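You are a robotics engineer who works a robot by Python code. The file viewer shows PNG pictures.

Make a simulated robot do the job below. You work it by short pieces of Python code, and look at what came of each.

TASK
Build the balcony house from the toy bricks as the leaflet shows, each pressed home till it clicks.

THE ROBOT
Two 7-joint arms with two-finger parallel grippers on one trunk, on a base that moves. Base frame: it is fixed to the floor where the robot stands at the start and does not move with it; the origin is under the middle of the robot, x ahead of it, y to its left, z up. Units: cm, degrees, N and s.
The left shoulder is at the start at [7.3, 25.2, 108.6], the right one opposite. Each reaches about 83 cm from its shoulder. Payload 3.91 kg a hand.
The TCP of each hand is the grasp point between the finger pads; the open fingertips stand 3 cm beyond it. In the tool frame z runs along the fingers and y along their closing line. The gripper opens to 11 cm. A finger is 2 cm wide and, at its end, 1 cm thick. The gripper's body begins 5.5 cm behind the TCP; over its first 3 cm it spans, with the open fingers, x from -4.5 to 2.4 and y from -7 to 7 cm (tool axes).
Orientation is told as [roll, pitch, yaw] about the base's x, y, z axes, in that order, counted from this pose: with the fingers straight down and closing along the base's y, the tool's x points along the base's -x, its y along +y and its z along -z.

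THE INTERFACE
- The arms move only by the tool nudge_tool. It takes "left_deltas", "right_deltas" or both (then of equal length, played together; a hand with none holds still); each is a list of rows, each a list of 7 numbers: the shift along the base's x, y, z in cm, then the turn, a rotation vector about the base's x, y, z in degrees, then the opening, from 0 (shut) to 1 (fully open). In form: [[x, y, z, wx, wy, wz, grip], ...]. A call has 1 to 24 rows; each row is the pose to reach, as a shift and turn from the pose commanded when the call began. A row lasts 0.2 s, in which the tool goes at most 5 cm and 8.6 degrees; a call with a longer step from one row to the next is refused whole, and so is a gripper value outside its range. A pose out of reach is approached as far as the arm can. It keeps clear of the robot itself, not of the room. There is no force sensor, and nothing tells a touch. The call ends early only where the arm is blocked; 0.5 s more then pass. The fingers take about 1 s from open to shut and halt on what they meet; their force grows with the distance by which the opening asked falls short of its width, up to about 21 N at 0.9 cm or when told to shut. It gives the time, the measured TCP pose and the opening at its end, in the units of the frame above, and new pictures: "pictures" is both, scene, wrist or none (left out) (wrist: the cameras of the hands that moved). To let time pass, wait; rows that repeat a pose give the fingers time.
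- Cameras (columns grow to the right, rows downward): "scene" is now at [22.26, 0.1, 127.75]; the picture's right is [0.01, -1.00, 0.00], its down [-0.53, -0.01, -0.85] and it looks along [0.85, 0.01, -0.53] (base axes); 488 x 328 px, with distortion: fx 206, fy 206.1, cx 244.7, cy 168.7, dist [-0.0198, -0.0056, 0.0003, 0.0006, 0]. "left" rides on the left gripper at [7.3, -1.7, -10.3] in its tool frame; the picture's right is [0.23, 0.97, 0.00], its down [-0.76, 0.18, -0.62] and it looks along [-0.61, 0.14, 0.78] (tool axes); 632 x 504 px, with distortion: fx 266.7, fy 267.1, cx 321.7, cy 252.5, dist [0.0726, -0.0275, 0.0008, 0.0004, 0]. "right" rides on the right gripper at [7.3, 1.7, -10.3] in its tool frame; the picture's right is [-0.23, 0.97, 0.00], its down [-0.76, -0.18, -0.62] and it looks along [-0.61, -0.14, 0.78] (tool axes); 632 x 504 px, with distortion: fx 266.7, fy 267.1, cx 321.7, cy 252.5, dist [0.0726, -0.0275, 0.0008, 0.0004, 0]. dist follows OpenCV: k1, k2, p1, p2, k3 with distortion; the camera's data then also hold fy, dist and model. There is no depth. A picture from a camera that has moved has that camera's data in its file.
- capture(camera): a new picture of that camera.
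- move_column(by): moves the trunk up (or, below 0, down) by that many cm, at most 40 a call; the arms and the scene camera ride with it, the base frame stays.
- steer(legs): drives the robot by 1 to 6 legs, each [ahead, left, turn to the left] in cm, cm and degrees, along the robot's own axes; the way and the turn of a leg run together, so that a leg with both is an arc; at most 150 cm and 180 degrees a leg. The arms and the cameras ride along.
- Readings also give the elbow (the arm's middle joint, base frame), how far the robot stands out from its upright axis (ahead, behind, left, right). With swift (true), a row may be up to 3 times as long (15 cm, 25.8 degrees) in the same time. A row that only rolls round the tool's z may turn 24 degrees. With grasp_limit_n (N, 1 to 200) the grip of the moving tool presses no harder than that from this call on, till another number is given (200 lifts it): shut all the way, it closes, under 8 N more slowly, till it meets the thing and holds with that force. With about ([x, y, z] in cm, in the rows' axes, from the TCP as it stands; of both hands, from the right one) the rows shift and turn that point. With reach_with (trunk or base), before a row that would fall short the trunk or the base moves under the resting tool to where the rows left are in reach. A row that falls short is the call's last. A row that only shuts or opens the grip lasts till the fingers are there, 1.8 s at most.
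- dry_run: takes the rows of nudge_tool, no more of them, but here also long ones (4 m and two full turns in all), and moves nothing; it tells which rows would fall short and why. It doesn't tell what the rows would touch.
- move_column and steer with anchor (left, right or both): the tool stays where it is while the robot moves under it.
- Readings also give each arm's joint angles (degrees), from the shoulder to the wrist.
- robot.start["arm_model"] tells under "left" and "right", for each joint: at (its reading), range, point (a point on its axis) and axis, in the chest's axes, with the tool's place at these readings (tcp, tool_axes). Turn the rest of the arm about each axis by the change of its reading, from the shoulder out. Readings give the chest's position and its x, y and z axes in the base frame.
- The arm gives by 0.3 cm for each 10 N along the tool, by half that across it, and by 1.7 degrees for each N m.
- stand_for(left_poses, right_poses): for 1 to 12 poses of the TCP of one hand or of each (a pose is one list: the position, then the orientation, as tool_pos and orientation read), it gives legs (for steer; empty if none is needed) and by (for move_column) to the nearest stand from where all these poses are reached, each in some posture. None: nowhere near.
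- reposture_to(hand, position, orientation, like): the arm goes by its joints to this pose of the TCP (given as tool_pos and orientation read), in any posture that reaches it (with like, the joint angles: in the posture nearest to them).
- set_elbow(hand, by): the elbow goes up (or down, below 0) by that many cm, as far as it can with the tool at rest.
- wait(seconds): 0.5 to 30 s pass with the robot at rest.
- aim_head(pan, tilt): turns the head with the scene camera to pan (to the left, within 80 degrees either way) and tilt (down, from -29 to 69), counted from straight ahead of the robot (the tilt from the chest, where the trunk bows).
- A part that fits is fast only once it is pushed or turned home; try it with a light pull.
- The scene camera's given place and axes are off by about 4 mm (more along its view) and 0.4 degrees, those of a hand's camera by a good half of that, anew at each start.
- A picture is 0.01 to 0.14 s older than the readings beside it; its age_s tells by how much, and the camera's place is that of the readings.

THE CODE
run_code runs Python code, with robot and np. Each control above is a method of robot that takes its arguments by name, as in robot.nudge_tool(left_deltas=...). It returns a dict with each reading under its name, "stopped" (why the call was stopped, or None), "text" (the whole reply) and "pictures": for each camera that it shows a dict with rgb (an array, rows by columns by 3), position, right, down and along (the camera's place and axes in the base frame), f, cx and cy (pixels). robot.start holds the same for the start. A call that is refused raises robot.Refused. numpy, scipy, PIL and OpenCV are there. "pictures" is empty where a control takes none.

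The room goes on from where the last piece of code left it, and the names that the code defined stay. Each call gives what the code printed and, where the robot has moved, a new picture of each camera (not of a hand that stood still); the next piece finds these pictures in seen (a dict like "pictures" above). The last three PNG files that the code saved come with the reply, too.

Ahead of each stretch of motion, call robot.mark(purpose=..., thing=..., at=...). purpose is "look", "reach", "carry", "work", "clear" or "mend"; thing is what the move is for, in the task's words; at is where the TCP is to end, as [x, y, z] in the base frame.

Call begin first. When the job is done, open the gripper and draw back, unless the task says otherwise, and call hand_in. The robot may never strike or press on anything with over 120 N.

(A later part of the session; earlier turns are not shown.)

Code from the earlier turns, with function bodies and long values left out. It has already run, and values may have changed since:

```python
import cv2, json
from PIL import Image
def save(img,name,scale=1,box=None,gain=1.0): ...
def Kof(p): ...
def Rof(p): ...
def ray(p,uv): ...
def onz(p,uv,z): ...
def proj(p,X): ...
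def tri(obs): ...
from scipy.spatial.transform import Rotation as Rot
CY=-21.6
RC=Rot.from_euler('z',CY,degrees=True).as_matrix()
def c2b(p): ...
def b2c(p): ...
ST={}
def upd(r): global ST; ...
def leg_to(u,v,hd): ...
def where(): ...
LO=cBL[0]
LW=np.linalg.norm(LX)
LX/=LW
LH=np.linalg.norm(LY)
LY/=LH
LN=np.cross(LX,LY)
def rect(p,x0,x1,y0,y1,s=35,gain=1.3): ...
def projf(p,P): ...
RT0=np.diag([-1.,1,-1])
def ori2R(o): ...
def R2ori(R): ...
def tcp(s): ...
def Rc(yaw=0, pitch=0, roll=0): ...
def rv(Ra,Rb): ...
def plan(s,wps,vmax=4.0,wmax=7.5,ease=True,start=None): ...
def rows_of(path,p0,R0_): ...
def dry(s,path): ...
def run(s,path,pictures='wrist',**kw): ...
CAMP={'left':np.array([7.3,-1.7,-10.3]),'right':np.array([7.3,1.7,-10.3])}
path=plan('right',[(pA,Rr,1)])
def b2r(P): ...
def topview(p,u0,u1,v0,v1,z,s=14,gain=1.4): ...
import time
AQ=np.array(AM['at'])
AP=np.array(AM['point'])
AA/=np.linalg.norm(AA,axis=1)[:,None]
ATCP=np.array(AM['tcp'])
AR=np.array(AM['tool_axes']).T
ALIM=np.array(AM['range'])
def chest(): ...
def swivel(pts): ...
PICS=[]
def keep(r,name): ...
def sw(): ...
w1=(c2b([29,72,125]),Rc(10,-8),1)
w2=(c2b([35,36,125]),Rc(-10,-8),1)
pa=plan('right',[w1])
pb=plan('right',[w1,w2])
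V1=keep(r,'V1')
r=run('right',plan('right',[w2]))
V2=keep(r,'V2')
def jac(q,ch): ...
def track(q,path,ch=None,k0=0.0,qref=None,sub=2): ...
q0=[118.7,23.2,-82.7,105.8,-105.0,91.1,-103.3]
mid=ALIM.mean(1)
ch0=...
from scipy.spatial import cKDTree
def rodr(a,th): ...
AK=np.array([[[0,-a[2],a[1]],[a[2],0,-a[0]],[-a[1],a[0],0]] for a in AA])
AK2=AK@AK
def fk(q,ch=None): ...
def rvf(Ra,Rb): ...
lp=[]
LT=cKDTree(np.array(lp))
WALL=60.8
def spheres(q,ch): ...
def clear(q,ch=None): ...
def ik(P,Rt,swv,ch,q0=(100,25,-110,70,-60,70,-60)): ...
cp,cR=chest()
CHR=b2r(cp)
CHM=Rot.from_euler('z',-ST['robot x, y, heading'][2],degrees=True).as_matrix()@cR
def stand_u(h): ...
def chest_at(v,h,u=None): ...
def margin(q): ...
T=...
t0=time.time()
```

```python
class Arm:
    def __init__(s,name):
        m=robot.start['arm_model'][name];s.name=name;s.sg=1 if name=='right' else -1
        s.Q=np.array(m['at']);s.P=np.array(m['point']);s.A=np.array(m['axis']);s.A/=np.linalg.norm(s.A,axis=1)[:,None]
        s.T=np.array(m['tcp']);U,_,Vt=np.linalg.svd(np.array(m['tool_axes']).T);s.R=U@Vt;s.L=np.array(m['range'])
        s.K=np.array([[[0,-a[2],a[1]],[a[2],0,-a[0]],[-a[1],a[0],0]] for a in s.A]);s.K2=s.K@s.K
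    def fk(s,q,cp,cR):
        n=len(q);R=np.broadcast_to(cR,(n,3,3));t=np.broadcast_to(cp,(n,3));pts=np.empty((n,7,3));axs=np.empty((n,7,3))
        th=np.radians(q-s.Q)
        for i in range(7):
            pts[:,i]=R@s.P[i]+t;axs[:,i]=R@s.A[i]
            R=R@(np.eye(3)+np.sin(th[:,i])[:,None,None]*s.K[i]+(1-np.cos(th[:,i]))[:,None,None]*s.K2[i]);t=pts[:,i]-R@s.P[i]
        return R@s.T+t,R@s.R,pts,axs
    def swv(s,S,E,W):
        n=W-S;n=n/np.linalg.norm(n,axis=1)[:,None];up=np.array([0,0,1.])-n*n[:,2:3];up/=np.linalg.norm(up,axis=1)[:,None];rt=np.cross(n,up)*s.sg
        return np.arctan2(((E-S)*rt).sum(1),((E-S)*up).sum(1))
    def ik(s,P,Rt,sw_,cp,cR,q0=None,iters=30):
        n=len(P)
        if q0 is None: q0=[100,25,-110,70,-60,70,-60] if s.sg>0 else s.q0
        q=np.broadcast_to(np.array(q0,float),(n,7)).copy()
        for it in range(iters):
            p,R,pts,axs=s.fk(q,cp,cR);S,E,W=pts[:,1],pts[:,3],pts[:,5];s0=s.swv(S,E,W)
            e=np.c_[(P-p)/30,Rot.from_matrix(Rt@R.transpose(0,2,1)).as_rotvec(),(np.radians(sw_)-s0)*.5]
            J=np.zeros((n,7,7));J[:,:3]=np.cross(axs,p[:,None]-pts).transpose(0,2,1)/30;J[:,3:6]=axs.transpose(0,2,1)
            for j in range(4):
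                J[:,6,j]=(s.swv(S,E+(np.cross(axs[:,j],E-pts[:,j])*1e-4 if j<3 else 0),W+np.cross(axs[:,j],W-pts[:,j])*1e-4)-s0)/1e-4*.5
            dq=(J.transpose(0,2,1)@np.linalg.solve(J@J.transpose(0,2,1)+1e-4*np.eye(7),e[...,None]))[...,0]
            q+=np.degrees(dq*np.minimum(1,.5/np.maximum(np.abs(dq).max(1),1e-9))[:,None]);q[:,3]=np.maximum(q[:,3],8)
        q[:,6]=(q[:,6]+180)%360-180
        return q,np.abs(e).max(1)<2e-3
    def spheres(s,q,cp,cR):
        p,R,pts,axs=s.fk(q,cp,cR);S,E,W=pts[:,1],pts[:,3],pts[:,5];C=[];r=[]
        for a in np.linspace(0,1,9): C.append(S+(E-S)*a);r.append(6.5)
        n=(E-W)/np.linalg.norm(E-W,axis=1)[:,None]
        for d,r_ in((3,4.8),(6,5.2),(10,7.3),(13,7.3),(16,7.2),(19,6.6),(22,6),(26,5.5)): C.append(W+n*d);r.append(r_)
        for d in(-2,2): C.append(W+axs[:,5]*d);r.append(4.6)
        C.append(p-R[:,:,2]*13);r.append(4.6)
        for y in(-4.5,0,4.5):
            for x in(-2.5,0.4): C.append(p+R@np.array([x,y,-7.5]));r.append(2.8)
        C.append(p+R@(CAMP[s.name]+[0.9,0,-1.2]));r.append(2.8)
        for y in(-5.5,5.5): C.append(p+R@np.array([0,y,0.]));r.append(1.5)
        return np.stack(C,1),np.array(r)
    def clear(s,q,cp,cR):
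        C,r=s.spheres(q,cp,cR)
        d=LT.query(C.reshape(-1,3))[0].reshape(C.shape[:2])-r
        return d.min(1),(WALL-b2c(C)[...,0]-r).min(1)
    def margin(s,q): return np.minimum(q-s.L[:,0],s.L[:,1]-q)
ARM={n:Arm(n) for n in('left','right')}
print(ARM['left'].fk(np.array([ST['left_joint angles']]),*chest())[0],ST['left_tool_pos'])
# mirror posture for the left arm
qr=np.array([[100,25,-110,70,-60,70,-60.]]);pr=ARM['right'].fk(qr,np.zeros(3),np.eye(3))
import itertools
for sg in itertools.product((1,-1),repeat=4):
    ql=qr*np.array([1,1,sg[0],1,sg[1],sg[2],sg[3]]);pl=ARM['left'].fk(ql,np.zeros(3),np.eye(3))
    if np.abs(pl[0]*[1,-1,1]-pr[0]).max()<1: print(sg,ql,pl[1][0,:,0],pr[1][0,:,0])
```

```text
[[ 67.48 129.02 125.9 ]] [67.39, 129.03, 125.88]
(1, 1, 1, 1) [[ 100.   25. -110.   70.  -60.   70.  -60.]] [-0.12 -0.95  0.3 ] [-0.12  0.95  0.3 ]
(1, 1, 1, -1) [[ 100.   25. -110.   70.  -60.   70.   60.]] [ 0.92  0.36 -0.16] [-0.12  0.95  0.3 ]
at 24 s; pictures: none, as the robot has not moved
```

```python
ARM['left'].q0=[100,25,-110,70,-60,70,-60]
# name: u,v,z_tcp, closing directions (deg of tool yaw, mod 180; yaw 0 closes along v)
TG=dict(site=(19,102,97,[0]),plate=(45.8,22,94.7,[90]),brownA=(21,69,95.2,[0,90]),brownB=(30.7,43,95.2,[35,125]),whiteA=(30.3,68.5,95.2,[18]),whiteB=(53.5,74.5,95.2,[73,163]),
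 orangeA=(8,85.5,95.2,[63]),orangeB=(41,42.7,95.2,[-2]),grayA=(19.5,86.5,94.7,[-21]),grayB=(53.8,62.3,94.7,[4]),blue=(41.5,66.6,95.2,[58,148]),
 yelA=(9.5,73,95.2,[15,105]),yelB=(43,81,95.2,[20,110]),yelC=(32.8,101,95.2,[0,90]),yelD=(14.5,11,95.2,[-20,70]),window=(51,35,97,[98,8]),dark=(42,95,94.7,[-45,45]),
 red=(35,83,95.2,[-27]),slopeA=(33.5,26,95.0,[70]),slopeB=(26.3,8,95.0,[95]),round=(46.6,53.2,95.2,[20,110]),lime=(4.5,101.5,95.2,[0,90]))
def search(name,t,hs,leans=(0,),dv=6,sws=(35,45,55,65,75,90),vs=None):
    A=ARM[name];rows=[]
    for h in hs:
        for v in (np.arange(round(t[1]/dv)*dv-60,t[1]+61,dv) if vs is None else vs):
            ch=chest_at(v,h)
            S=ch[0]+ch[1]@A.P[1]
            if np.linalg.norm(S-c2b([t[0],t[1],t[2]+19]))>64+(8 if len(leans)>1 else 0): continue
            for yw in t[3]:
                for fl in(0,180):
                    for ln in leans:
                        for s_ in sws: rows.append((h,v,(yw+fl+180)%360-180,ln,s_,ch))
    if not rows: return np.zeros((0,16))
    cp=np.array([r[5][0] for r in rows]);cR=np.array([r[5][1] for r in rows])
    Rm={};Rt=np.array([Rm.setdefault((r[2],r[3]),None) if Rm.get((r[2],r[3])) is not None else Rm.setdefault((r[2],r[3]),Rc(r[2],r[3])) for r in rows])
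    P=c2b([t[0],t[1],t[2]-3])-3*Rt[:,:,2]
    q,ok=A.ik(P,Rt,np.array([r[4] for r in rows],float),cp,cR,iters=20)
    ok&=(A.margin(q).min(1)>3)&(q[:,3]>22)
    out=np.array([r[:5] for r in rows],float)[ok]
    if not ok.any(): return np.zeros((0,16))
    c,w=A.clear(q[ok],cp[ok],cR[ok])
    return np.c_[out,c,w,q[ok]]
t0=time.time();RES={}
for n,t in TG.items():
    print(n)
    for name,hs in(('left',(0,-30,-55,-80)),('right',(0,30,55,80))):
        o=search(name,t,hs);RES[n,name]=o
        for h in hs:
            oo=o[(o[:,0]==h)]
            if len(oo):
                b={v:oo[oo[:,1]==v][:,5].max() for v in np.unique(oo[:,1])}
                g=' '.join('%d:%.0f'%(v,min(c,9)) for v,c in b.items() if c>=1.5)
                if g: print('   ',name[0],h,g)
    if time.time()-t0>200: break
print(time.time()-t0)
```

```text
18:9 24:9 30:9 36:8 42:7 48:5 54:2
    r 55 0:9 6:9 12:9 18:9 24:9 30:8 36:6 42:5 48:4 54:2
    r 80 -18:9 -12:9 -6:9 0:9 6:9 12:9 18:8 24:6 30:5 36:4 42:6 48:4
brownA
    l 0 12:3 18:3 24:3 30:3 36:3 42:3 48:4 54:4 60:4 66:4 72:4 78:4 84:4
    l -30 12:3 18:3 24:3 30:3 36:3 42:3 48:4 54:4 60:5 66:5 72:5 78:5 84:5 90:5 96:4 102:4
    l -55 42:3 48:4 66:5 72:5 78:4 84:4 90:4 96:5 102:5 108:5
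    l -80 84:4 90:4 96:4 102:4 108:4 114:5 120:5
    r 0 120:3 126:3
    r 30 114:2 120:3 126:3
brownB
    l -30 48:2
    l -55 48:3 54:3 60:3 66:3 72:2
    l -80 48:3 54:3 60:4 66:4 72:5 78:4 84:4 90:2
    r 55 18:2 24:3 30:3 36:3
    r 80 0:3 6:4 12:4 18:2 36:3 42:2
whiteA
    l 0 18:2 24:4 30:6 36:7 42:7 48:7 54:7 60:7 66:7 72:7 78:7
    l -30 18:2 24:4 30:6 36:7 42:7 48:7 54:7 60:7 66:7 72:7 78:7 84:7 90:7 96:7
    l -55 24:2 30:4 36:6 42:7 48:7 54:7 60:7 66:7 72:7 78:8 84:8 90:8 96:7 102:7 108:7
    l -80 66:7 72:7 78:8 84:8 90:8 96:8 102:8 108:8 114:8 120:7
    r 0 126:3
    r 30 126:2
    r 55 42:2 48:3 54:3 60:3 120:3 126:5
    r 80 24:2 30:3 36:3 54:2 60:3 66:2
whiteB
    l -30 42:6 48:9 54:9 60:9 66:9
    l -55 42:6 48:9 54:9 60:9 66:9 72:9 78:9 84:9
    l -80 42:2 48:5 54:7 60:9 66:9 72:9 78:9 84:9 90:9 96:9 102:9
    r 30 90:3 96:6 102:8 108:9
    r 55 66:2 72:2 78:3 84:2 90:3 96:5 102:6 108:9 114:9
    r 80 48:2 60:2 66:2 72:3 78:3 84:4 90:8 96:9 102:9 108:9 114:9
orangeA
    l 0 24:9 30:9 36:9 42:9 48:9 72:9 78:9 84:9 90:9 96:9 102:9
    l -30 24:9 36:9 42:9 84:9 90:9 96:9 102:9 108:9 114:9 120:9
    l -55 96:9 102:9 108:9 114:9 120:9 126:9 132:9
    l -80 108:9 114:9 120:9 126:9 132:9 138:9 144:9
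    r 0 72:5 78:9 84:9 90:9 96:9 102:9 120:9 126:9 132:9 138:9 144:9
    r 30 54:6 60:9 66:9 72:9 78:9 84:9 126:9 132:9 144:9
    r 55 42:8 48:9 54:9 60:9 66:9 72:9
    r 80 30:6 36:7 42:8 48:6 54:7 60:5
orangeB
    l 0 18:2 24:2 30:2 36:2
    l -30 18:2 24:3 30:5 36:6 42:6 48:6 54:4
    l -55 18:2 24:3 36:2 42:3 48:5 54:7 60:7 66:7 72:4
    l -80 30:4 36:4 42:4 48:4 54:4 60:4 66:6 72:9 78:9 84:8
    r 0 54:2 60:2 66:2
    r 30 30:2 36:4 42:6 48:5 54:5 60:3 66:2
    r 55 18:3 24:4 30:4 36:3 60:3 66:2
    r 80 0:3 6:5 12:4 18:2 30:3 36:3 42:4 48:4 54:4
grayA
    l 0 24:9 30:9 36:9 42:9 48:9 54:9 60:9 66:9 72:9 78:9 84:9 90:9 96:9 102:9
    l -30 24:9 30:9 36:9 42:9 48:9 54:9 60:9 66:9 72:9 78:9 84:9 90:9 96:9 102:9 108:9 114:9 120:9
    l -55 60:9 84:9 90:9 96:9 102:9 108:9 114:9 120:9 126:9
    l -80 102:9 108:9 114:9 120:9 126:9 132:9 138:9
    r 0 72:5 78:9 84:9 90:9 96:9 102:9 108:9 114:9 120:9 126:9 132:9 138:9 144:9
    r 30 54:4 60:7 66:9 72:8 78:9 84:8 90:8 96:5 102:2 108:4 114:8 120:9 126:9 132:9 138:9 144:9
    r 55 42:2 48:4 54:7 60:8 66:6 72:7 78:5 84:2 114:9
    r 80 36:4 42:4 48:5 54:4 60:2 66:2 72:3
grayB
    l -30 42:3 48:5
    l -55 42:4 48:6 54:9 60:9 66:9 72:9
    l -80 42:4 48:3 54:5 60:8 66:9 72:9 78:9 84:9 90:9
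    r 55 54:2 60:2 66:2
    r 80 48:2 54:2 60:4 66:4 72:4 78:4 84:4 90:5 96:6
blue
    l 0 24:2 30:5 36:7 42:9 48:9 54:9 60:9 66:9
    l -30 24:4 30:6 36:9 42:9 48:9 54:9 60:9 66:9 72:9 78:9 84:9
    l -55 24:2 30:5 36:8 42:9 48:9 54:9 60:9 66:9 72:9 78:9 84:9 90:9 96:9
    l -80 48:9 54:9 60:9 66:9 72:9 78:9 84:9 90:9 96:9 102:9 108:9
    r 0 78:2 84:2 90:2 96:2 102:2 108:2 114:4
    r 30 54:2 60:5 66:6 72:5 78:5 84:5 90:2 114:2 120:4 126:9
    r 55 42:3 48:3 54:4 60:3 84:4 90:3 108:2 114:5 120:8
    r 80 24:2 30:3 36:2 48:3 54:3 60:4 66:4 72:4 78:4
yelA
    l 0 12:8 18:8 24:8 30:8 36:8 42:8 54:8 60:8 66:8 72:8 78:8 84:8 90:8
    l -30 12:8 18:8 24:8 30:8 72:8 78:8 84:8 90:8 96:8 102:8 108:8
    l -55 84:8 90:8 96:8 102:8 108:8 114:8 120:8
    l -80 96:8 102:8 108:8 114:8 120:8 126:8 132:8
    r 0 60:2 66:5 72:5 78:6 84:4 90:3 96:4 102:6 108:8 114:8 120:8 126:8 132:8
    r 30 42:3 48:4 54:4 60:5 66:5 72:3 114:8 120:8 126:8 132:8
    r 55 30:3 36:3 42:2 48:2 54:3
    r 80 18:2
yelB
    l 0 36:9 42:9 48:9 54:9 60:9 66:9 72:9 78:9
    l -30 24:4 30:9 36:9 42:9 48:9 54:9 60:9 66:9 72:9 78:9 84:9 90:9 96:9
    l -55 30:6 36:9 42:9 48:9 54:9 60:9 66:9 72:9 78:9 84:9 90:9 96:9 102:9 108:9
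    l -80 66:9 72:9 78:9 84:9 90:9 96:9 102:9 108:9 114:9 120:9
    r 0 84:3 90:5 96:7 102:8 108:9 114:9 120:9 126:9
    r 30 72:3 78:5 84:6 90:5 96:6 102:4 108:5 114:8 120:9 126:9 132:9 138:9
    r 55 60:4 66:4 72:4 78:3 96:5 102:5 108:7 114:9 120:9 126:9 132:9 138:9
    r 80 42:2 48:3 54:2 66:3 72:4 78:4 84:5 90:6 96:9 102:9 132:9
yelC
    l 0 42:9 48:9 54:9 60:9 66:9 72:9 78:9 84:9 90:9 96:9 102:9 108:9 114:9
    l -30 42:9 48:9 54:9 60:9 66:9 72:9 78:9 84:9 90:9 96:9 102:9 108:9 114:9 120:9 126:9
    l -55 42:9 48:9 54:9 60:9 66:9 72:9 78:9 84:9 90:9 96:9 102:9 108:9 114:9 120:9 126:9 132:9 138:9
    l -80 96:9 102:9 108:9 114:9 120:9 126:9 132:9 138:9 144:9 150:9
    r 0 90:9 96:9 102:9 108:9 114:9 120:9 126:9 132:9 138:9 144:9 150:9 156:9
    r 30 78:9 84:9 90:9 96:9 102:9 108:9 114:9 120:9 126:9 132:9 138:9 144:9 150:9 156:9
    r 55 66:6 72:8 78:9 84:9 90:9 96:9 102:6 108:9 114:9 120:9 126:9 132:9 138:9 144:9 150:9 156:9
    r 80 54:5 60:5 66:6 72:6 78:6 84:9 90:9 96:9 102:9 108:9
yelD
window
    l -30 0:2 6:3 12:3 18:4 24:4 30:2
    l -55 0:2 6:2 12:3 18:3 30:3 36:3 42:3 48:3
    l -80 0:3 6:4 12:5 18:3 24:4 30:3 36:3 42:3 48:3 60:2 66:2
    r 30 42:3 48:4 54:3 60:3 66:2 72:2
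    r 55 18:3 24:3 30:3 36:2 48:3 54:3 60:3 66:2
    r 80 0:6 6:7 12:5 18:3 24:3 30:3 36:3 42:3 48:5 54:5 60:5 66:4 72:3
dark
    l 0 48:9 54:9 60:9 66:9 72:9 78:9 84:9 90:9 96:9
    l -30 36:9 42:9 48:9 54:9 60:9 66:9 72:9 78:9 84:9 90:9 96:9 102:9 108:9
    l -55 42:9 48:9 54:9 60:9 66:9 72:9 78:9 84:9 90:9 96:9 102:9 108:9 114:9 120:9
    l -80 78:9 84:9 90:9 96:9 102:9 108:9 114:9 120:9 126:9 132:9 138:9
    r 0 96:9 102:9 108:9 114:9 120:9 126:9 132:9 138:9 144:9
    r 30 84:8 90:9 96:9 102:9 108:9 114:9 120:9 126:9 132:9 138:9 144:9 150:9
    r 55 66:3 72:6 78:6 84:9 90:8 96:7 102:9 108:9 114:9 120:9 126:9 132:9 138:9 144:9 150:9
    r 80 54:3 60:3 66:4 72:4 78:8 84:9 90:9 96:9 102:9 108:9 114:9
red
    l 0 24:9 30:9 36:9 42:9 48:9 54:9 60:9 66:9 72:9 78:9 84:9 90:9
    l -30 24:9 30:9 36:9 42:9 48:9 54:9 60:9 66:9 72:9 78:9 84:9 90:9 96:9 102:9
    l -55 24:7 30:9 36:9 42:9 48:9 54:9 60:9 66:9 72:9 78:9 84:9 90:9 96:9 102:9 108:9 114:9
    l -80 78:9 84:9 90:9 96:9 102:9 108:9 114:9 120:9 126:9 132:9
    r 0 78:6 84:8 90:7 96:8 102:9 108:9 114:9 120:9 126:9 132:9 138:9
    r 30 66:4 72:6 78:7 84:6 90:7 96:5 102:5 108:3 114:4 120:8 126:9 132:9 138:9
    r 55 54:4 60:4 66:5 72:4 78:4 90:2 96:2 102:5 108:7 114:9 120:9 126:9 132:9 138:9
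    r 80 36:2 42:3 48:3 66:2 72:2 78:5 84:5 90:5
slopeA
    l -30 18:2 24:3 30:3 36:2
    l -55 36:3 42:3 48:3 54:3
    l -80 24:3 30:3 36:3 60:3 66:3 72:3
    r 30 6:2 12:3 18:3 24:3 30:3 36:2
    r 55 -6:3 0:3 6:3 12:3 18:3 24:3 30:3 36:2
    r 80 -24:3 -18:3 -12:3 -6:3 0:3 6:3 12:3 18:3 24:3 30:2
slopeB
    l 0 -54:5 -48:3 -42:2
    l -30 -54:6 -48:4 -42:2
    l -55 -54:6 -48:6 -42:4
    r 0 -6:6 0:7 6:7 12:7 18:6 24:6 30:6 36:6 42:6 48:6 54:6 60:5 66:3
    r 30 -18:7 -12:7 -6:7 0:7 6:7 12:7 18:7 24:7 30:6 36:6 42:6 48:6 54:6 60:4 66:2
    r 55 -30:7 -24:7 -18:7 -12:7 -6:7 0:7 6:7 12:7 18:7 24:6 30:6 36:6 42:6 60:2
    r 80 -42:7 -36:7 -30:7 -24:8 -18:8 -12:8 -6:8 0:7 6:7
round
    l -30 12:2 18:3 24:4 30:5 36:6 42:7 48:8 54:8 60:7
    l -55 12:3 18:4 24:3 30:4 36:4 42:5 48:6 54:9 60:9 66:9 72:9 78:8
    l -80 12:2 18:4 24:5 30:6 36:6 42:4 48:5 54:6 60:7 66:9 72:9 78:9 84:9 90:9
    r 30 48:2 54:4 60:5 66:4 72:4 78:4 84:4 96:2
    r 55 36:3 42:3 48:2 54:2 66:3 72:3 78:3 84:3 90:2 96:3
    r 80 42:3 48:3 54:3 60:4 66:6 72:6 78:6 84:4 90:4 96:3
lime
    l 0 42:9 48:9 54:9 60:9 96:9 102:9 108:9 114:9
    l -30 102:9 108:9 114:9 120:9 126:9 132:9
    l -55 114:9 120:9 126:9 132:9 138:9 144:9 150:9
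    l -80 126:9 132:9 138:9 144:9 150:9 156:9
    r 0 90:9 96:9 102:9 108:9 144:9 150:9 156:9 162:9
    r 30 72:9 78:9 84:9 90:9 96:9
    r 55 54:9 60:9 66:9 72:9 78:9 84:9 90:9
    r 80 42:9 48:9 54:9 60:9 66:9 72:9 78:9
10.227417230606079
at 24 s; pictures: none, as the robot has not moved
```

```python
o=RES['site','left']
for h in(0,-30,-55,-80): print(h,sorted(set(o[o[:,0]==h][:,1])))
print(o[(o[:,0]==-55)&np.isin(o[:,1],(66,72,90))&np.isin(o[:,4],(65,90))].round(0))
print(o[(o[:,0]==-30)&np.isin(o[:,1],(72,96))&np.isin(o[:,4],(65,90))].round(0))
print('plate right')
o=search('right',TG['plate'],(38,),vs=(22,28,34,40),sws=(55,65,75,90,100));print(o.round(0))
print('site right')
o=search('right',TG['site'],(38,),vs=(72,80,88,96),sws=(55,65,75,90,100));print(o[np.abs(o[:,2])<1].round(0))
```

```text
0 [np.float64(42.0), np.float64(48.0), np.float64(54.0), np.float64(60.0), np.float64(66.0), np.float64(72.0), np.float64(78.0), np.float64(84.0), np.float64(90.0), np.float64(96.0), np.float64(102.0), np.float64(108.0), np.float64(114.0), np.float64(120.0)]
-30 [np.float64(42.0), np.float64(48.0), np.float64(54.0), np.float64(60.0), np.float64(66.0), np.float64(72.0), np.float64(78.0), np.float64(84.0), np.float64(90.0), np.float64(96.0), np.float64(102.0), np.float64(108.0), np.float64(114.0), np.float64(120.0), np.float64(126.0), np.float64(132.0)]
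-55 [np.float64(102.0), np.float64(108.0), np.float64(114.0), np.float64(120.0), np.float64(126.0), np.float64(132.0), np.float64(138.0), np.float64(144.0)]
-80 [np.float64(120.0), np.float64(126.0), np.float64(132.0), np.float64(138.0), np.float64(144.0), np.float64(150.0), np.float64(156.0)]
[]
[[ -30.   72.    0.    0.   90.   35.   36.  119.  114. -125.  136. -108.   85. -125.]
 [ -30.   72. -180.    0.   90.   35.   31.  119.  114. -125.  136. -108.   85.   55.]
 [ -30.   96.    0.    0.   65.   35.   31.  120.   53. -134.  131.  -99.   61.  -75.]
 [ -30.   96.    0.    0.   90.   35.   33.   81.   62.  -90.  131. -106.   84.  -80.]
 [ -30.   96. -180.    0.   65.   35.   31.  120.   53. -134.  131.  -98.   61.  105.]
 [ -30.   96. -180.    0.   90.   35.   31.   81.   62.  -90.  131. -106.   84.  100.]]
plate right
[[  38.   22.   90.    0.   55.   10.    8.  108.   43. -133.   67.  -67.   61.  143.]
 [  38.   22.   90.    0.   65.   10.    8.  102.   46. -120.   67.  -76.   66.  145.]
 [  38.   22.   90.    0.   75.   10.    8.   95.   48. -106.   67.  -85.   72.  146.]
 [  38.   22.   90.    0.   90.   10.    8.   83.   49.  -85.   67.  -97.   80.  146.]
 [  38.   22.   90.    0.  100.   10.    8.   75.   48.  -70.   67. -105.   86.  145.]
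 [  38.   22.  -90.    0.   55.   10.    8.  108.   43. -133.   67.  -67.   61.  -37.]
 [  38.   22.  -90.    0.   65.   10.    8.  102.   46. -120.   67.  -76.   66.  -35.]
 [  38.   22.  -90.    0.   75.   10.    8.   95.   48. -106.   67.  -85.   72.  -34.]
 [  38.   22.  -90.    0.   90.   10.    8.   83.   49.  -85.   67.  -97.   80.  -34.]
 [  38.   22.  -90.    0.  100.   10.    8.   75.   48.  -70.   67. -105.   86.  -35.]
 [  38.   28.   90.    0.   55.   10.    8.  112.   51. -137.   73.  -69.   59.  141.]
 [  38.   28.   90.    0.   65.   10.    8.  105.   55. -123.   73.  -78.   65.  143.]
 [  38.   28.   90.    0.   75.   10.    8.   96.   57. -107.   73.  -86.   71.  144.]
 [  38.   28.   90.    0.   90.   10.    8.   80.   58.  -81.   73.  -98.   80.  143.]
 [  38.   28.   90.    0.  100.    9.    8.   70.   56.  -64.   73. -105.   86.  142.]
 [  38.   28.  -90.    0.   55.   10.    8.  112.   51. -137.   73.  -69.   59.  -39.]
 [  38.   28.  -90.    0.   65.   10.    8.  105.   55. -123.   73.  -78.   65.  -37.]
 [  38.   28.  -90.    0.   75.   10.    8.   96.   57. -107.   73.  -86.   71.  -36.]
 [  38.   28.  -90.    0.   90.   10.    8.   80.   58.  -81.   73.  -98.   80.  -37.]
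 [  38.   28.  -90.    0.  100.    9.    8.   70.   56.  -64.   73. -105.   86.  -38.]
 [  38.   34.   90.    0.   55.    9.    8.  117.   59. -141.   77.  -70.   58.  137.]
 [  38.   34.   90.    0.   65.    9.    8.  108.   63. -126.   77.  -79.   64.  139.]
 [  38.   34.   90.    0.   75.    8.    8.   96.   65. -107.   77.  -87.   71.  140.]
 [  38.   34.   90.    0.   90.    8.    8.   74.   65.  -75.   77.  -98.   80.  139.]
 [  38.   34.   90.    0.  100.    8.    8.   61.   63.  -56.   77. -106.   87.  138.]
 [  38.   34.  -90.    0.   55.    9.    8.  117.   59. -141.   77.  -70.   58.  -43.]
 [  38.   34.  -90.    0.   65.    9.    8.  108.   63. -126.   77.  -79.   64.  -41.]
 [  38.   34.  -90.    0.   75.    8.    8.   96.   65. -107.   77.  -87.   71.  -40.]
 [  38.   34.  -90.    0.   90.    8.    8.   74.   65.  -75.   77.  -98.   80.  -41.]
 [  38.   34.  -90.    0.  100.    8.    8.   61.   63.  -56.   77. -106.   87.  -42.]
 [  38.   40.   90.    0.   65.    7.    8.  112.   70. -130.   79.  -79.   64.  133.]
 [  38.   40.   90.    0.   75.    6.    8.   95.   73. -106.   79.  -87.   71.  134.]
 [  38.   40.   90.    0.   90.    6.    8.   65.   72.  -65.   79.  -98.   80.  133.]
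 [  38.   40.   90.    0.  100.    5.    8.   50.   68.  -44.   79. -106.   87.  132.]
 [  38.   40.  -90.    0.   65.    7.    8.  112.   70. -130.   79.  -79.   64.  -47.]
 [  38.   40.  -90.    0.   75.    6.    8.   95.   73. -106.   79.  -87.   71.  -46.]
 [  38.   40.  -90.    0.   90.    6.    8.   65.   72.  -65.   79.  -98.   80.  -47.]
 [  38.   40.  -90.    0.  100.    5.    8.   50.   68.  -43.   79. -106.   87.  -48.]]
site right
[[  38.   72.    0.    0.   55.    9.   34.  108.    2. -125.   69.  -66.   62.  -84.]
 [  38.   72.    0.    0.   65.    7.   34.  104.    5. -117.   69.  -75.   68.  -82.]
 [  38.   72.    0.    0.   75.    5.   34.   99.    7. -108.   69.  -83.   73.  -81.]
 [  38.   72.    0.    0.   90.    3.   33.   91.    8.  -94.   69.  -96.   82.  -81.]
 [  38.   72.    0.    0.  100.    3.   34.   85.    8.  -85.   69. -104.   88.  -82.]
 [  38.   80.    0.    0.   55.   11.   31.  113.   14. -128.   91.  -73.   57.  -75.]
 [  38.   80.    0.    0.   65.    9.   30.  107.   18. -119.   91.  -81.   64.  -74.]
 [  38.   80.    0.    0.   75.    7.   30.  101.   21. -109.   91.  -88.   72.  -73.]
 [  38.   80.    0.    0.   90.    4.   29.   90.   23.  -94.   91.  -98.   83.  -73.]
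 [  38.   80.    0.    0.  100.    3.   30.   83.   23.  -84.   91. -105.   90.  -75.]
 [  38.   88.    0.    0.   55.   14.   29.  118.   25. -132.  107.  -81.   54.  -70.]
 [  38.   88.    0.    0.   65.   11.   28.  111.   30. -122.  107.  -87.   62.  -69.]
 [  38.   88.    0.    0.   75.    9.   27.  103.   34. -111.  107.  -93.   71.  -68.]
 [  38.   88.    0.    0.   90.    6.   28.   89.   36.  -94.  107. -101.   83.  -70.]
 [  38.   88.    0.    0.  100.    5.   28.   79.   36.  -82.  107. -106.   91.  -72.]
 [  38.   96.    0.    0.   55.   17.   28.  123.   37. -138.  121.  -89.   52.  -67.]
 [  38.   96.    0.    0.   65.   14.   27.  115.   42. -127.  121.  -93.   61.  -67.]
 [  38.   96.    0.    0.   75.   11.   27.  105.   47. -115.  121.  -97.   70.  -68.]
 [  38.   96.    0.    0.   90.    7.   28.   86.   50.  -93.  121. -103.   84.  -70.]
 [  38.   96.    0.    0.  100.    6.   29.   73.   49.  -78.  121. -108.   92.  -73.]]
at 24 s; pictures: none, as the robot has not moved
```

```python
def walk(v,h,u=None,via=None,**kw):
    u=stand_u(h) if u is None else u
    legs=[]
    if via:
        sv=ST['robot x, y, heading']
        for w in via+[(u,v,h)]:
            legs.append(leg_to(*w));T_=c2b([w[0],w[1],0]);ST['robot x, y, heading']=[T_[0],T_[1],CY+w[2]]
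        ST['robot x, y, heading']=sv
    else: legs=[leg_to(u,v,h)]
    r=upd(robot.steer(legs=legs,**kw));return r
def simulate(s,path,q=None,ch=None,sub=2):
    A=ARM[s];cp,cR=chest() if ch is None else ch
    q=np.array(ST[s+'_joint angles'] if q is None else q,float);out=[]
    o=A.fk(q[None],cp,cR);pp,RR=o[0][0],o[1][0]
    for P,Rr_,_ in path:
        for a in np.arange(1,sub+1)/sub:
            pt=pp+(P-pp)*a;Rt=cv2.Rodrigues(rvf(RR,Rr_)*a)[0]@RR
            for it in range(3):
                p,R,pts,axs=[x[0] for x in A.fk(q[None],cp,cR)]
                J=np.vstack([np.cross(axs,p-pts).T/100,axs.T])
                e=np.r_[(pt-p)/100,rvf(R,Rt)]
                Jp=J.T@np.linalg.inv(J@J.T+1e-6*np.eye(6));dq=Jp@e
                if it==0:
                    g=np.maximum(0,A.L[:,0]+15-q)-np.maximum(0,q-(A.L[:,1]-15))
                    dq+=(np.eye(7)-Jp@J)@np.radians(g)*0.25
                q=q+np.degrees(dq)
        pp,RR=P,Rr_;out.append(q.copy())
    return np.array(out)
def check(s,path,show=True,q=None,ch=None):
    A=ARM[s];ch=chest() if ch is None else ch
    qs=simulate(s,path,q,ch);c,w=A.clear(qs,*ch);pts=A.fk(qs,*ch)[2]
    sv=np.degrees(A.swv(pts[:,1],pts[:,3],pts[:,5]))
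    if show: print('rows',len(path),'leaflet %.1f (row %d) wall %.1f'%(c.min(),c.argmin(),w.min()),'margin',A.margin(qs).min(0).round(0),'end q',qs[-1].round(0),'swivel %.0f'%sv[-1])
    return c.min(),w.min(),qs
def now(s):
    A=ARM[s];q=np.array([ST[s+'_joint angles']]);c,w=A.clear(q,*chest());pts=A.fk(q,*chest())[2]
    p,R=tcp(s);e=Rot.from_matrix(RC.T@R@RT0).as_euler('xyz',degrees=True)
    print('t',ST['time'],s,'tcp',b2c(p),'rpy',e,'gap',ST[s+'_finger_gap'],'q',q[0],'swivel %.0f'%np.degrees(A.swv(pts[:,1],pts[:,3],pts[:,5]))[0],'leaflet %.1f wall %.1f'%(c[0],w[0]))
robot.mark(purpose="reach",thing="green base plate",at=list(c2b([33,6.3,125])))
r=walk(26,38,-22.5);where();now('right')
V3=keep(r,'V3') if 'right' in r['pictures'] else None
w=(c2b([45.8,25,108]),Rc(-90),1)
path=plan('right',[w]);check('right',path);print(dry('right',path))
```

```text
t 27.6 base uv [-22.07  25.58] hd 38.4 out [41.8, 28.0, 62.9, 64.1] trunk [-50.8, 0.7]
  left tcp [-26.19  86.89 126.04] ori [-0.2, 0.1, -58.2] gap 11.02 elbow [-52.36  72.29 138.68] q [2.8, 111.8, 20.4, 97.7, 113.7, -100.2, -59.9]
  right tcp [ 33.04   5.85 125.1 ] ori [0.0, 7.8, -23.6] gap 11.0 elbow [ 18.16 -16.51 131.96] q [168.3, 80.4, -135.2, 100.8, -68.3, 115.4, -118.0]
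t 27.6 right tcp [ 33.04   5.85 125.1 ] rpy [ 0.   7.8 -2. ] gap 11.0 q [ 168.3   80.4 -135.2  100.8  -68.3  115.4 -118. ] swivel 100 leaflet 14.7 wall 18.7
rows 13 leaflet 13.2 (row 12) wall 7.7 margin [ 5. 67. 13. 43. 95.  2. 59.] end q [ 125.   47. -133.   74.  -66.   74.  -36.] swivel 61
every row is in reach
at 28 s; pictures: scene, right, left
```

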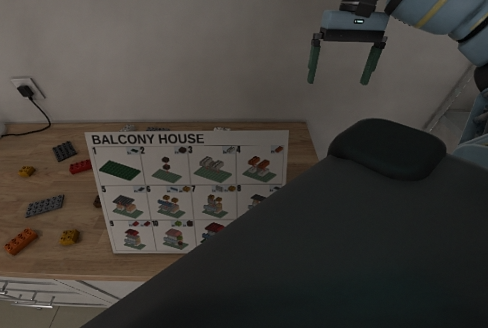

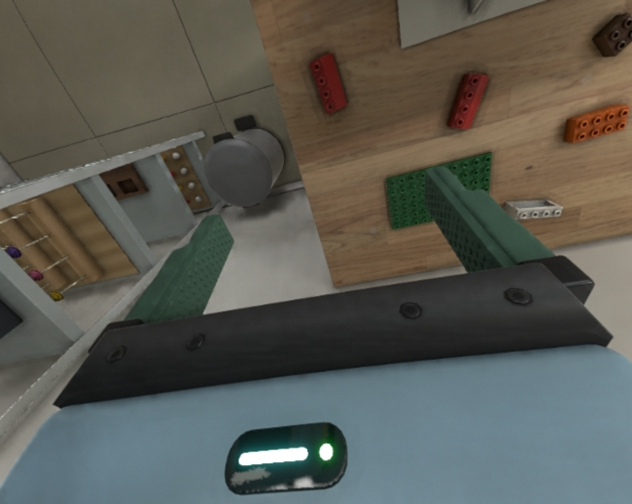

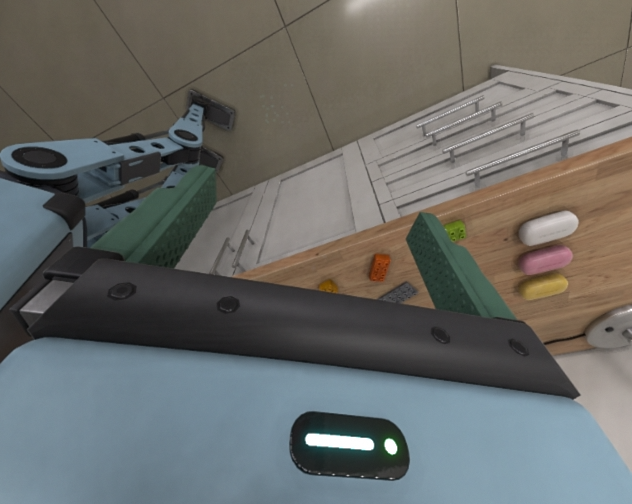

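```python
def keep(r,name,s='right'):
    p=dict(r['pictures'][s]);p['tcp']=tcp(s);p['gap']=ST[s+'_finger_gap'];p['name']=name;p['side']=s;PICS.append(p);return p
for p in PICS: p['side']='right'
robot.mark(purpose="reach",thing="green base plate",at=list(c2b([45.8,22,94.7])))
w=(c2b([45.8,24,106]),Rc(-90),1)
path=plan('right',[w]);r=run('right',path);now('right')
V4=keep(r,'V4')
save(V4['rgb'],'a.png',2.4,(0,0,632,340),1.2)
```

```text
t 30.7 right tcp [ 45.88  23.83 105.93] rpy [  0.    0.1 -90. ] gap 11.0 q [ 117.2   51.1 -123.    73.9  -73.3   76.1  -34.4] swivel 69 leaflet 12.2 wall 7.6
at 31 s; pictures: scene, right, a.png
```

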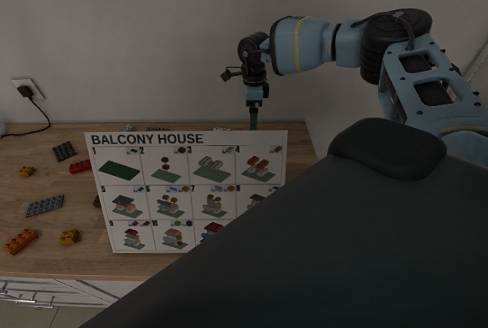

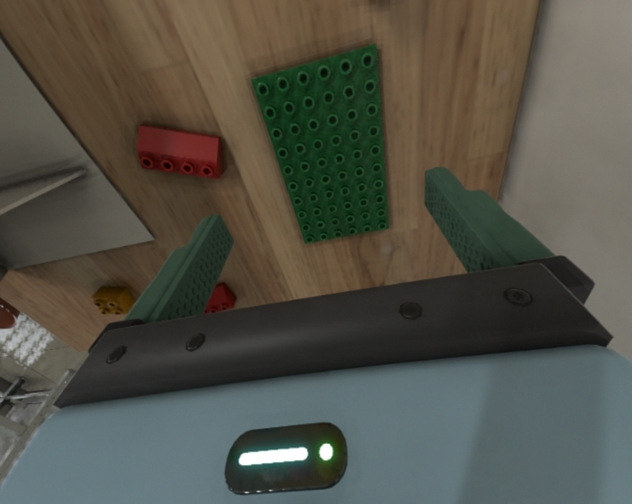

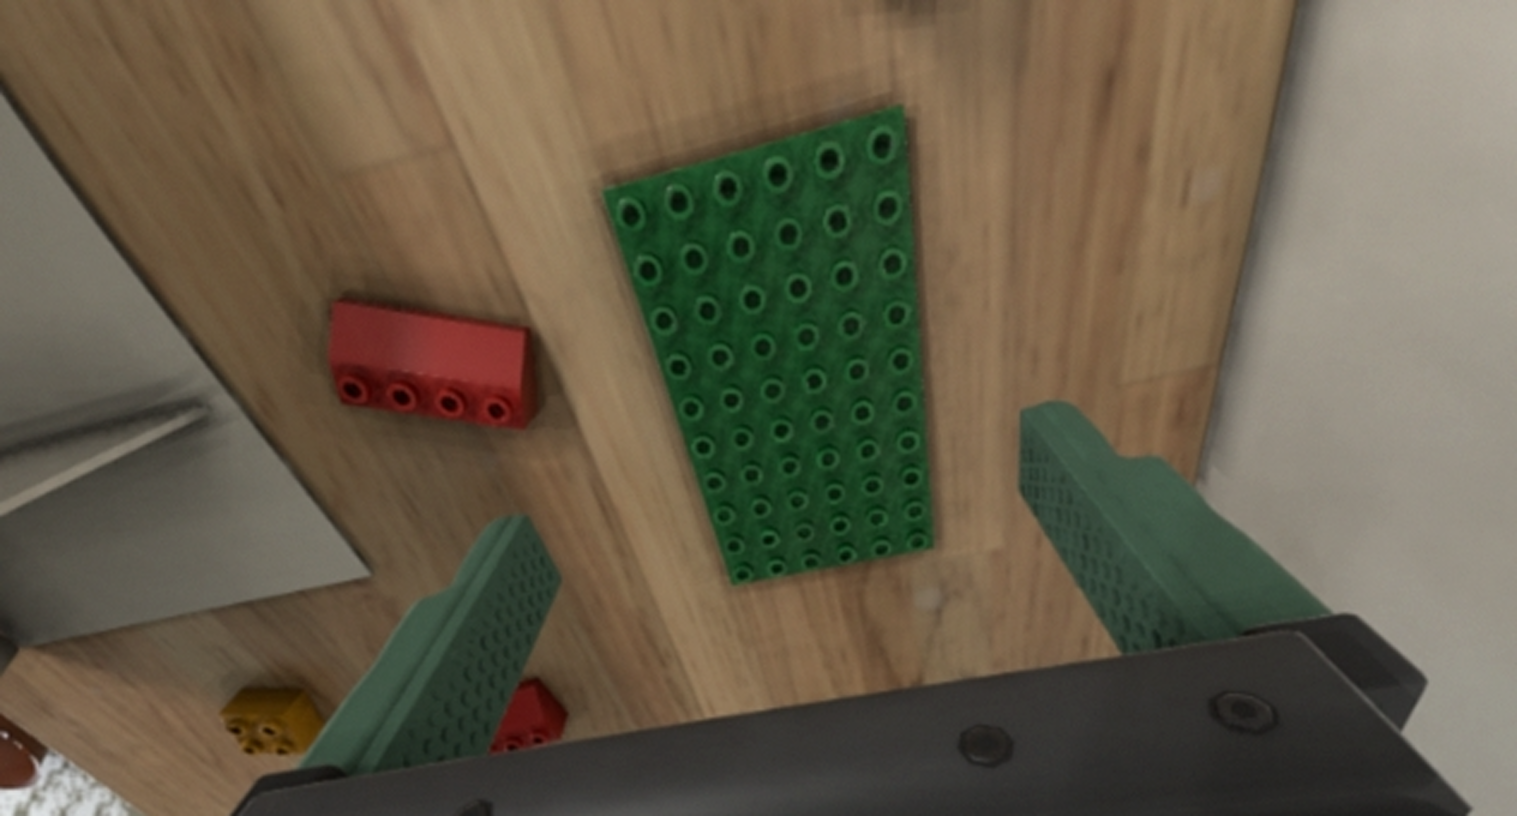

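```python
open('/workdir/vis.py','w').write('''
import numpy as np, cv2
from scipy.ndimage import map_coordinates, gaussian_filter
from scipy.spatial.transform import Rotation as Rot
from scipy.optimize import least_squares
G=dict(P=1.6,H=1.92,HP=0.48,SH=0.45,RO=0.47,RI=0.30,GAP=0.015,LIP=0.4)
def T4(R,t):
    T=np.eye(4);T[:3,:3]=R;T[:3,3]=t;return T
def dT(x): return T4(cv2.Rodrigues(np.radians(np.asarray(x[3:6],float)))[0],x[:3])
def ap(T,X): return X@T[:3,:3].T+T[:3,3]
def inv(T): return T4(T[:3,:3].T,-T[:3,:3].T@T[:3,3])
def hgt(pt): return dict(brick=G['H'],slope=G['H'],round=G['H'],plate=G['HP'],window=2*G['H'])[pt['kind']]
def studs(pt):
    xs=(np.arange(pt['nx'])-(pt['nx']-1)/2)*G['P'];ys=(np.arange(pt['ny'])-(pt['ny']-1)/2)*G['P']
    if pt['kind']=='slope': xs=xs[:1]      # high side at -x, slope falls to +x
    return np.array([(x,y) for x in xs for y in ys])
def poly(pt):
    a=pt['nx']*G['P']/2-G['GAP'];b=pt['ny']*G['P']/2-G['GAP'];h=hgt(pt)
    if pt['kind']=='slope': return [(-a,0),(a,0),(a,G['LIP']),(0,h),(-a,h)],b
    return [(-a,0),(a,0),(a,h),(-a,h)],b
def planes(pt):
    if pt['kind']=='round':
        th=np.arange(24)/24*2*np.pi;r=G['P']-G['GAP']
        return np.r_[np.c_[np.cos(th),np.sin(th),0*th,0*th+r*0.991],[[0,0,1,hgt(pt)],[0,0,-1,0]]]
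    pl,b=poly(pt);out=[(0,1,0,b),(0,-1,0,b)]
    for i in range(len(pl)):
        p,q=np.array(pl[i]),np.array(pl[(i+1)%len(pl)]);d=(q-p)/np.linalg.norm(q-p);n=np.array([d[1],-d[0]])
        out.append((n[0],0,n[1],n@p))
    return np.array(out,float)
def samples(pt,camloc,step=0.22):
    """local points, tangents, type (0 body edge, 1 hole rim, 2 stud outer rim, 3 bottom edge)"""
    X=[];D=[];K=[];h=hgt(pt)
    def seg(p,q,k):
        p=np.array(p,float);q=np.array(q,float);L=np.linalg.norm(q-p)
        if L<0.55: return
        n=max(1,int((L-0.4)/step))
        for s in np.linspace(0.22,L-0.22,n+1): X.append(p+(q-p)*s/L);D.append((q-p)/L);K.append(k)
    def circ(c,r,z,k,n):
        for t in np.arange(n)/n*2*np.pi: X.append((c[0]+r*np.cos(t),c[1]+r*np.sin(t),z));D.append((-np.sin(t),np.cos(t),0));K.append(k)
    if pt['kind']=='round':
        r=G['P']-G['GAP'];circ((0,0),r,h,0,40);circ((0,0),r,0,3,40)
        d=np.hypot(*camloc[:2]);a0=np.arctan2(camloc[1],camloc[0])
        if d>r*1.5:
            for a in(a0+np.arccos(r/d),a0-np.arccos(r/d)): seg((r*np.cos(a),r*np.sin(a),0),(r*np.cos(a),r*np.sin(a),h),0)
    else:
        pl,b=poly(pt)
        for i in range(len(pl)):
            p,q=pl[i],pl[(i+1)%len(pl)]
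            seg((p[0],-b,p[1]),(p[0],b,p[1]),3 if p[1]==0 else 0)
            for y in(-b,b): seg((p[0],y,p[1]),(q[0],y,q[1]),3 if p[1]==0 and q[1]==0 else 0)
    for c in studs(pt):
        circ(c,G['RI'],h+G['SH'],1,10);circ(c,G['RO'],h+G['SH'],2,12)
    return np.array(X,float),np.array(D,float),np.array(K)
def hit_convex(O,E,PL,grow):
    # segments O->E (E one point), convex body n.x<=d+grow
    num=(PL[:,3]+grow)[None]-O@PL[:,:3].T;den=(E-O)@PL[:,:3].T
    with np.errstate(divide='ignore',invalid='ignore'): t=num/den
    t0=np.where(den<0,t,-np.inf).max(1);t1=np.where(den>0,t,np.inf).min(1)
    bad=((den==0)&(num<0)).any(1)
    return (np.maximum(t0,0)<np.minimum(t1,1))&~bad
def hit_studs(O,E,pt,r,skip_top=True):
    h=hgt(pt);S=studs(pt);d=E-O;out=np.zeros(len(O),bool)
    if E[2]<=h+G['SH']: return out
    m=O[:,2]<h+G['SH']-0.03
    if not m.any(): return out
    o=O[m];d=d[m];t0=np.maximum((h-o[:,2])/d[:,2],0);t1=(h+G['SH']-o[:,2])/d[:,2]
    a=o[:,:2]+d[:,:2]*t0[:,None];v=d[:,:2]*(t1-t0)[:,None]
    w=S[None]-a[:,None];s=np.clip((w*v[:,None]).sum(2)/np.maximum((v*v).sum(1),1e-9)[:,None],0,1)
    out[m]=(np.linalg.norm(w-s[...,None]*v[:,None],axis=2)<r).any(1)
    return out
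def boxpl(x0,x1,y0,y1,z0,z1): return np.array([(1,0,0,x1),(-1,0,0,-x0),(0,1,0,y1),(0,-1,0,-y0),(0,0,1,z1),(0,0,-1,-z0)],float)
def hand_planes(gap):
    g=gap/2;out=[boxpl(-4.6,2.5,-7.2,7.2,-9.0,-5.45)]
    for s in(1,-1):
        for (w,t,z0,z1) in((1.0,1.1,0,3.0),(1.15,1.75,-4.2,0.6),(1.4,2.1,-6,-3.8)):
            y=sorted([s*g,s*(g+t)]);out.append(boxpl(-w,w,y[0],y[1],z0,z1))
    return out
def pcam(p,Y):
    z=np.maximum(Y[...,2],1e-3);x=Y[...,0]/z;y=Y[...,1]/z
    k1,k2,p1,p2,k3=p['dist'];r2=x*x+y*y;r2c=np.minimum(r2,3.2)
    f=1+k1*r2c+k2*r2c**2+k3*r2c**3
    xd=x*f+2*p1*x*y+p2*(r2+2*x*x);yd=y*f+p1*(r2+2*y*y)+2*p2*x*y
    return np.stack([xd*p['f']+p['cx'],yd*p.get('fy',p['f'])+p['cy']],-1)
def visible(p,Tc,Tt,pt,parts,extra=None,hm=0.12):
    """Tc camera pose, Tt tool pose (or None); returns visible local samples"""
    cam=Tc[:3,3];X,D,K=samples(pt,ap(inv(pt['T']),cam));W=ap(pt['T'],X)
    Y=ap(inv(Tc),W);uv=pcam(p,Y);H,Wd=p['rgb'].shape[:2]
    ok=(Y[:,2]>2)&(uv[:,0]>4)&(uv[:,0]<Wd-5)&(uv[:,1]>4)&(uv[:,1]<H-5)&(np.hypot(Y[:,0],Y[:,1])<1.7*Y[:,2])
    for o in parts:
        if not ok.any(): break
        if o is not pt and np.linalg.norm(o['T'][:2,3]-pt['T'][:2,3])>16: continue
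        Ti=inv(o['T']);i=np.where(ok)[0];O=ap(Ti,W[i]);E=ap(Ti,cam)
        own=o is pt or (o.get('grp') and o.get('grp')==pt.get('grp'))
        bad=hit_convex(O,E,planes(o),-0.03 if own else (0.12 if o.get('held') else -0.03))
        bad|=hit_studs(O,E,o,G['RO']+0.1)
        ok[i[bad]]=False
    if Tt is not None and ok.any():
        Ti=inv(Tt);i=np.where(ok)[0];O=ap(Ti,W[i]);E=ap(Ti,cam)
        for PL in hand_planes(p['gap']): ok[i[hit_convex(O,E,PL,hm)]]=False
    if extra is not None and ok.any(): ok&=~extra(W,cam)
    return X[ok],D[ok],K[ok]
def prep(p):
    if 'lg' not in p:
        a=p['rgb'].astype(np.float32)
        p['lg']=[gaussian_filter(a[...,c],0.5) for c in range(3)]
    return p['lg']
def measure(p,Tco,X,D,K,rng=2.0):
    """Tco: object->camera. returns target pixel, normal, weight"""
    ch=prep(p);uv=pcam(p,ap(Tco,X));t=pcam(p,ap(Tco,X+0.01*D))-uv;sc=np.linalg.norm(t,axis=1)/0.01;t/=np.maximum(sc,1e-9)[:,None]*0.01
    n=np.c_[-t[:,1],t[:,0]]
    out=pcam(p,ap(Tco,X+0.01*np.cross(D,[0,0,1.])))-uv
    n*=np.where(((out*n).sum(1)<0)&((K==1)|(K==2)),-1,1)[:,None]
    ds=0.25;s=np.arange(-rng-0.75,rng+0.76,ds);pr=0
    for o,w in((-0.8,.3),(0,.4),(0.8,.3)):
        c=uv[:,None]+n[:,None]*s[None,:,None]+(t*np.where((K==1)|(K==2),0.5,1.2)[:,None]*o)[:,None]
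        pr=pr+w*np.stack([map_coordinates(a,[c[...,1],c[...,0]],order=1,mode='nearest') for a in ch],-1)
    g=(pr[:,4:]-pr[:,:-4]);s=s[2:-2];lum=pr.mean((1,2))
    mag=np.linalg.norm(g,axis=2)/1.73;sg=g.mean(2)
    mag=np.where((K==1)[:,None],np.where(sg>0,mag,0),mag);mag=np.where((K==2)[:,None],np.where(sg<0,mag,0),mag)
    pk=np.zeros_like(mag,bool);pk[:,1:-1]=(mag[:,1:-1]>=mag[:,:-2])&(mag[:,1:-1]>mag[:,2:])
    score=np.where(pk,mag*np.exp(-0.5*(s/(0.8*rng))**2)[None],0);j=np.clip(score.argmax(1),1,len(s)-2);i=np.arange(len(j))
    a,b,c=mag[i,j-1],mag[i,j],mag[i,j+1];off=s[j]+ds*np.clip(0.5*(a-c)/np.minimum(a-2*b+c,-1e-6),-1,1)
    st=np.where(score.max(1)>0,b,0)
    w=np.clip((st-1.5)/(0.10*lum+3),0,1)*np.clip(sc/6,0,1)*np.array([1,0.8,0.5,0.6])[K]
    return uv+n*off[:,None],n,w,off
''')
import sys;sys.path.insert(0,'/workdir')
import importlib,vis;importlib.reload(vis)
from vis import *
def Tgiven(p): return T4(Rof(p).T,np.array(p['position'],float))
for p in PICS:
    M=inv(T4(p['tcp'][1],p['tcp'][0]))@Tgiven(p);print(np.round(M[:3,3],3),np.round(Rot.from_matrix(M[:3,:3]).as_rotvec(degrees=True),3))
ZT=91.5
def Tuv(u,v,yaw,z=None): return T4(Rot.from_euler('z',CY+yaw,degrees=True).as_matrix(),c2b([u,v,ZT if z is None else z]))
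def uvy(T):
    e=Rot.from_matrix(RC.T@T[:3,:3]).as_euler('xyz',degrees=True);return np.r_[b2c(T[:3,3]),e]
# local x = short side (nx), local y = long side (ny); yaw 0: long side along v
PT={}
def add(n,kind,nx,ny,u,v,yaw): PT[n]=dict(name=n,kind=kind,nx=nx,ny=ny,T=Tuv(u,v,yaw))
add('plate','plate',6,10,45.8,22,0)
add('brownA','brick',2,2,20.9,69.1,-2);add('brownB','brick',2,2,30.7,43,-35)
add('whiteA','brick',2,4,30.1,68.5,-18);add('whiteB','brick',2,4,54,74.5,73)
add('orangeA','brick',2,4,8,85.7,63);add('orangeB','brick',2,4,40.8,42.6,2)
add('grayA','plate',3,6,19.7,86.2,21);add('grayB','plate',3,6,54,62.3,-5)
add('blue','brick',1,6,41.5,66.6,32)
add('yelA','brick',2,2,9.5,73,12);add('yelB','brick',2,2,43,81.2,20);add('yelC','brick',2,2,32.8,101.2,0);add('yelD','brick',2,2,14.7,11,-15)
add('window','window',1,4,51.2,35.2,-10);add('dark','plate',4,6,42.2,95,-45);add('red','brick',2,4,35,82.7,28)
add('slopeA','slope',2,4,33.4,26.3,70);add('slopeB','slope',2,4,26.3,8.3,97);add('round','round',2,2,46.6,53.3,20);add('lime','brick',2,2,4.5,101.7,0)
DC={'right':np.zeros(6),'left':np.zeros(6)}
MN={}
def nominal(s):
    Ms=[inv(T4(p['tcp'][1],p['tcp'][0]))@Tgiven(p) for p in PICS if p['side']==s]
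    MN[s]=T4(Rot.from_matrix([M[:3,:3] for M in Ms]).mean().as_matrix(),np.mean([M[:3,3] for M in Ms],0))
nominal('right')
def Ttool(p): return Tgiven(p)@inv(MN[p['side']])@dT(p.get('d',np.zeros(6)))
def Tcam(p): return Ttool(p)@MN[p['side']]@dT(DC[p['side']])
LPL=np.array([[*LN,LN@LO],[*-LN,-LN@LO+0.6],[*LX,LX@LO+LW],[*-LX,-LX@LO],[*LY,LY@LO+LH],[*-LY,-LY@LO]])
def leafocc(W,cam): return hit_convex(W,cam,LPL,0.8)
def overlay(p,parts,name,scale=3,box=None,gain=1.3,occ=None,pad=25):
    Tc=Tcam(p);pts=[]
    for pt in parts:
        X,D,K=visible(p,Tc,Ttool(p),pt,occ or parts,leafocc)
        if len(X): pts.append(np.c_[pcam(p,ap(inv(Tc)@pt['T'],X)),K])
    pts=np.vstack(pts)
    if box is None: box=(max(0,int(pts[:,0].min())-pad),max(0,int(pts[:,1].min())-pad),min(632,int(pts[:,0].max())+pad),min(504,int(pts[:,1].max())+pad))
    if scale is None: scale=min(8,1400/(box[2]-box[0]),1000/(box[3]-box[1]))
    a=np.clip(p['rgb'][box[1]:box[3],box[0]:box[2]]*gain,0,255).astype(np.uint8);a=cv2.resize(a,None,fx=scale,fy=scale,interpolation=cv2.INTER_CUBIC)
    for x,y,k in pts: cv2.circle(a,(int(((x-box[0]+.5)*scale-.5)*16),int(((y-box[1]+.5)*scale-.5)*16)),16 if scale>3.5 else 10,[(0,255,255),(255,255,0),(255,0,255),(0,160,255)][int(k)],-1,cv2.LINE_AA,4)
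    if name: Image.fromarray(a).save(name)
    return a
overlay(V1,list(PT.values()),'a.png',2.4,(0,0,632,340));overlay(V2,list(PT.values()),'b.png',2.4,(0,0,632,340));overlay(V4,list(PT.values()),'c.png',3.5,(70,20,450,330))
```

```text
[  7.41   1.69 -10.28] [-27.22 -34.52  98.84]
[  7.5    1.72 -10.37] [-27.37 -34.36  98.83]
[  7.44   1.71 -10.35] [-27.48 -34.59  98.97]
at 31 s; pictures: a.png, b.png, c.png
```

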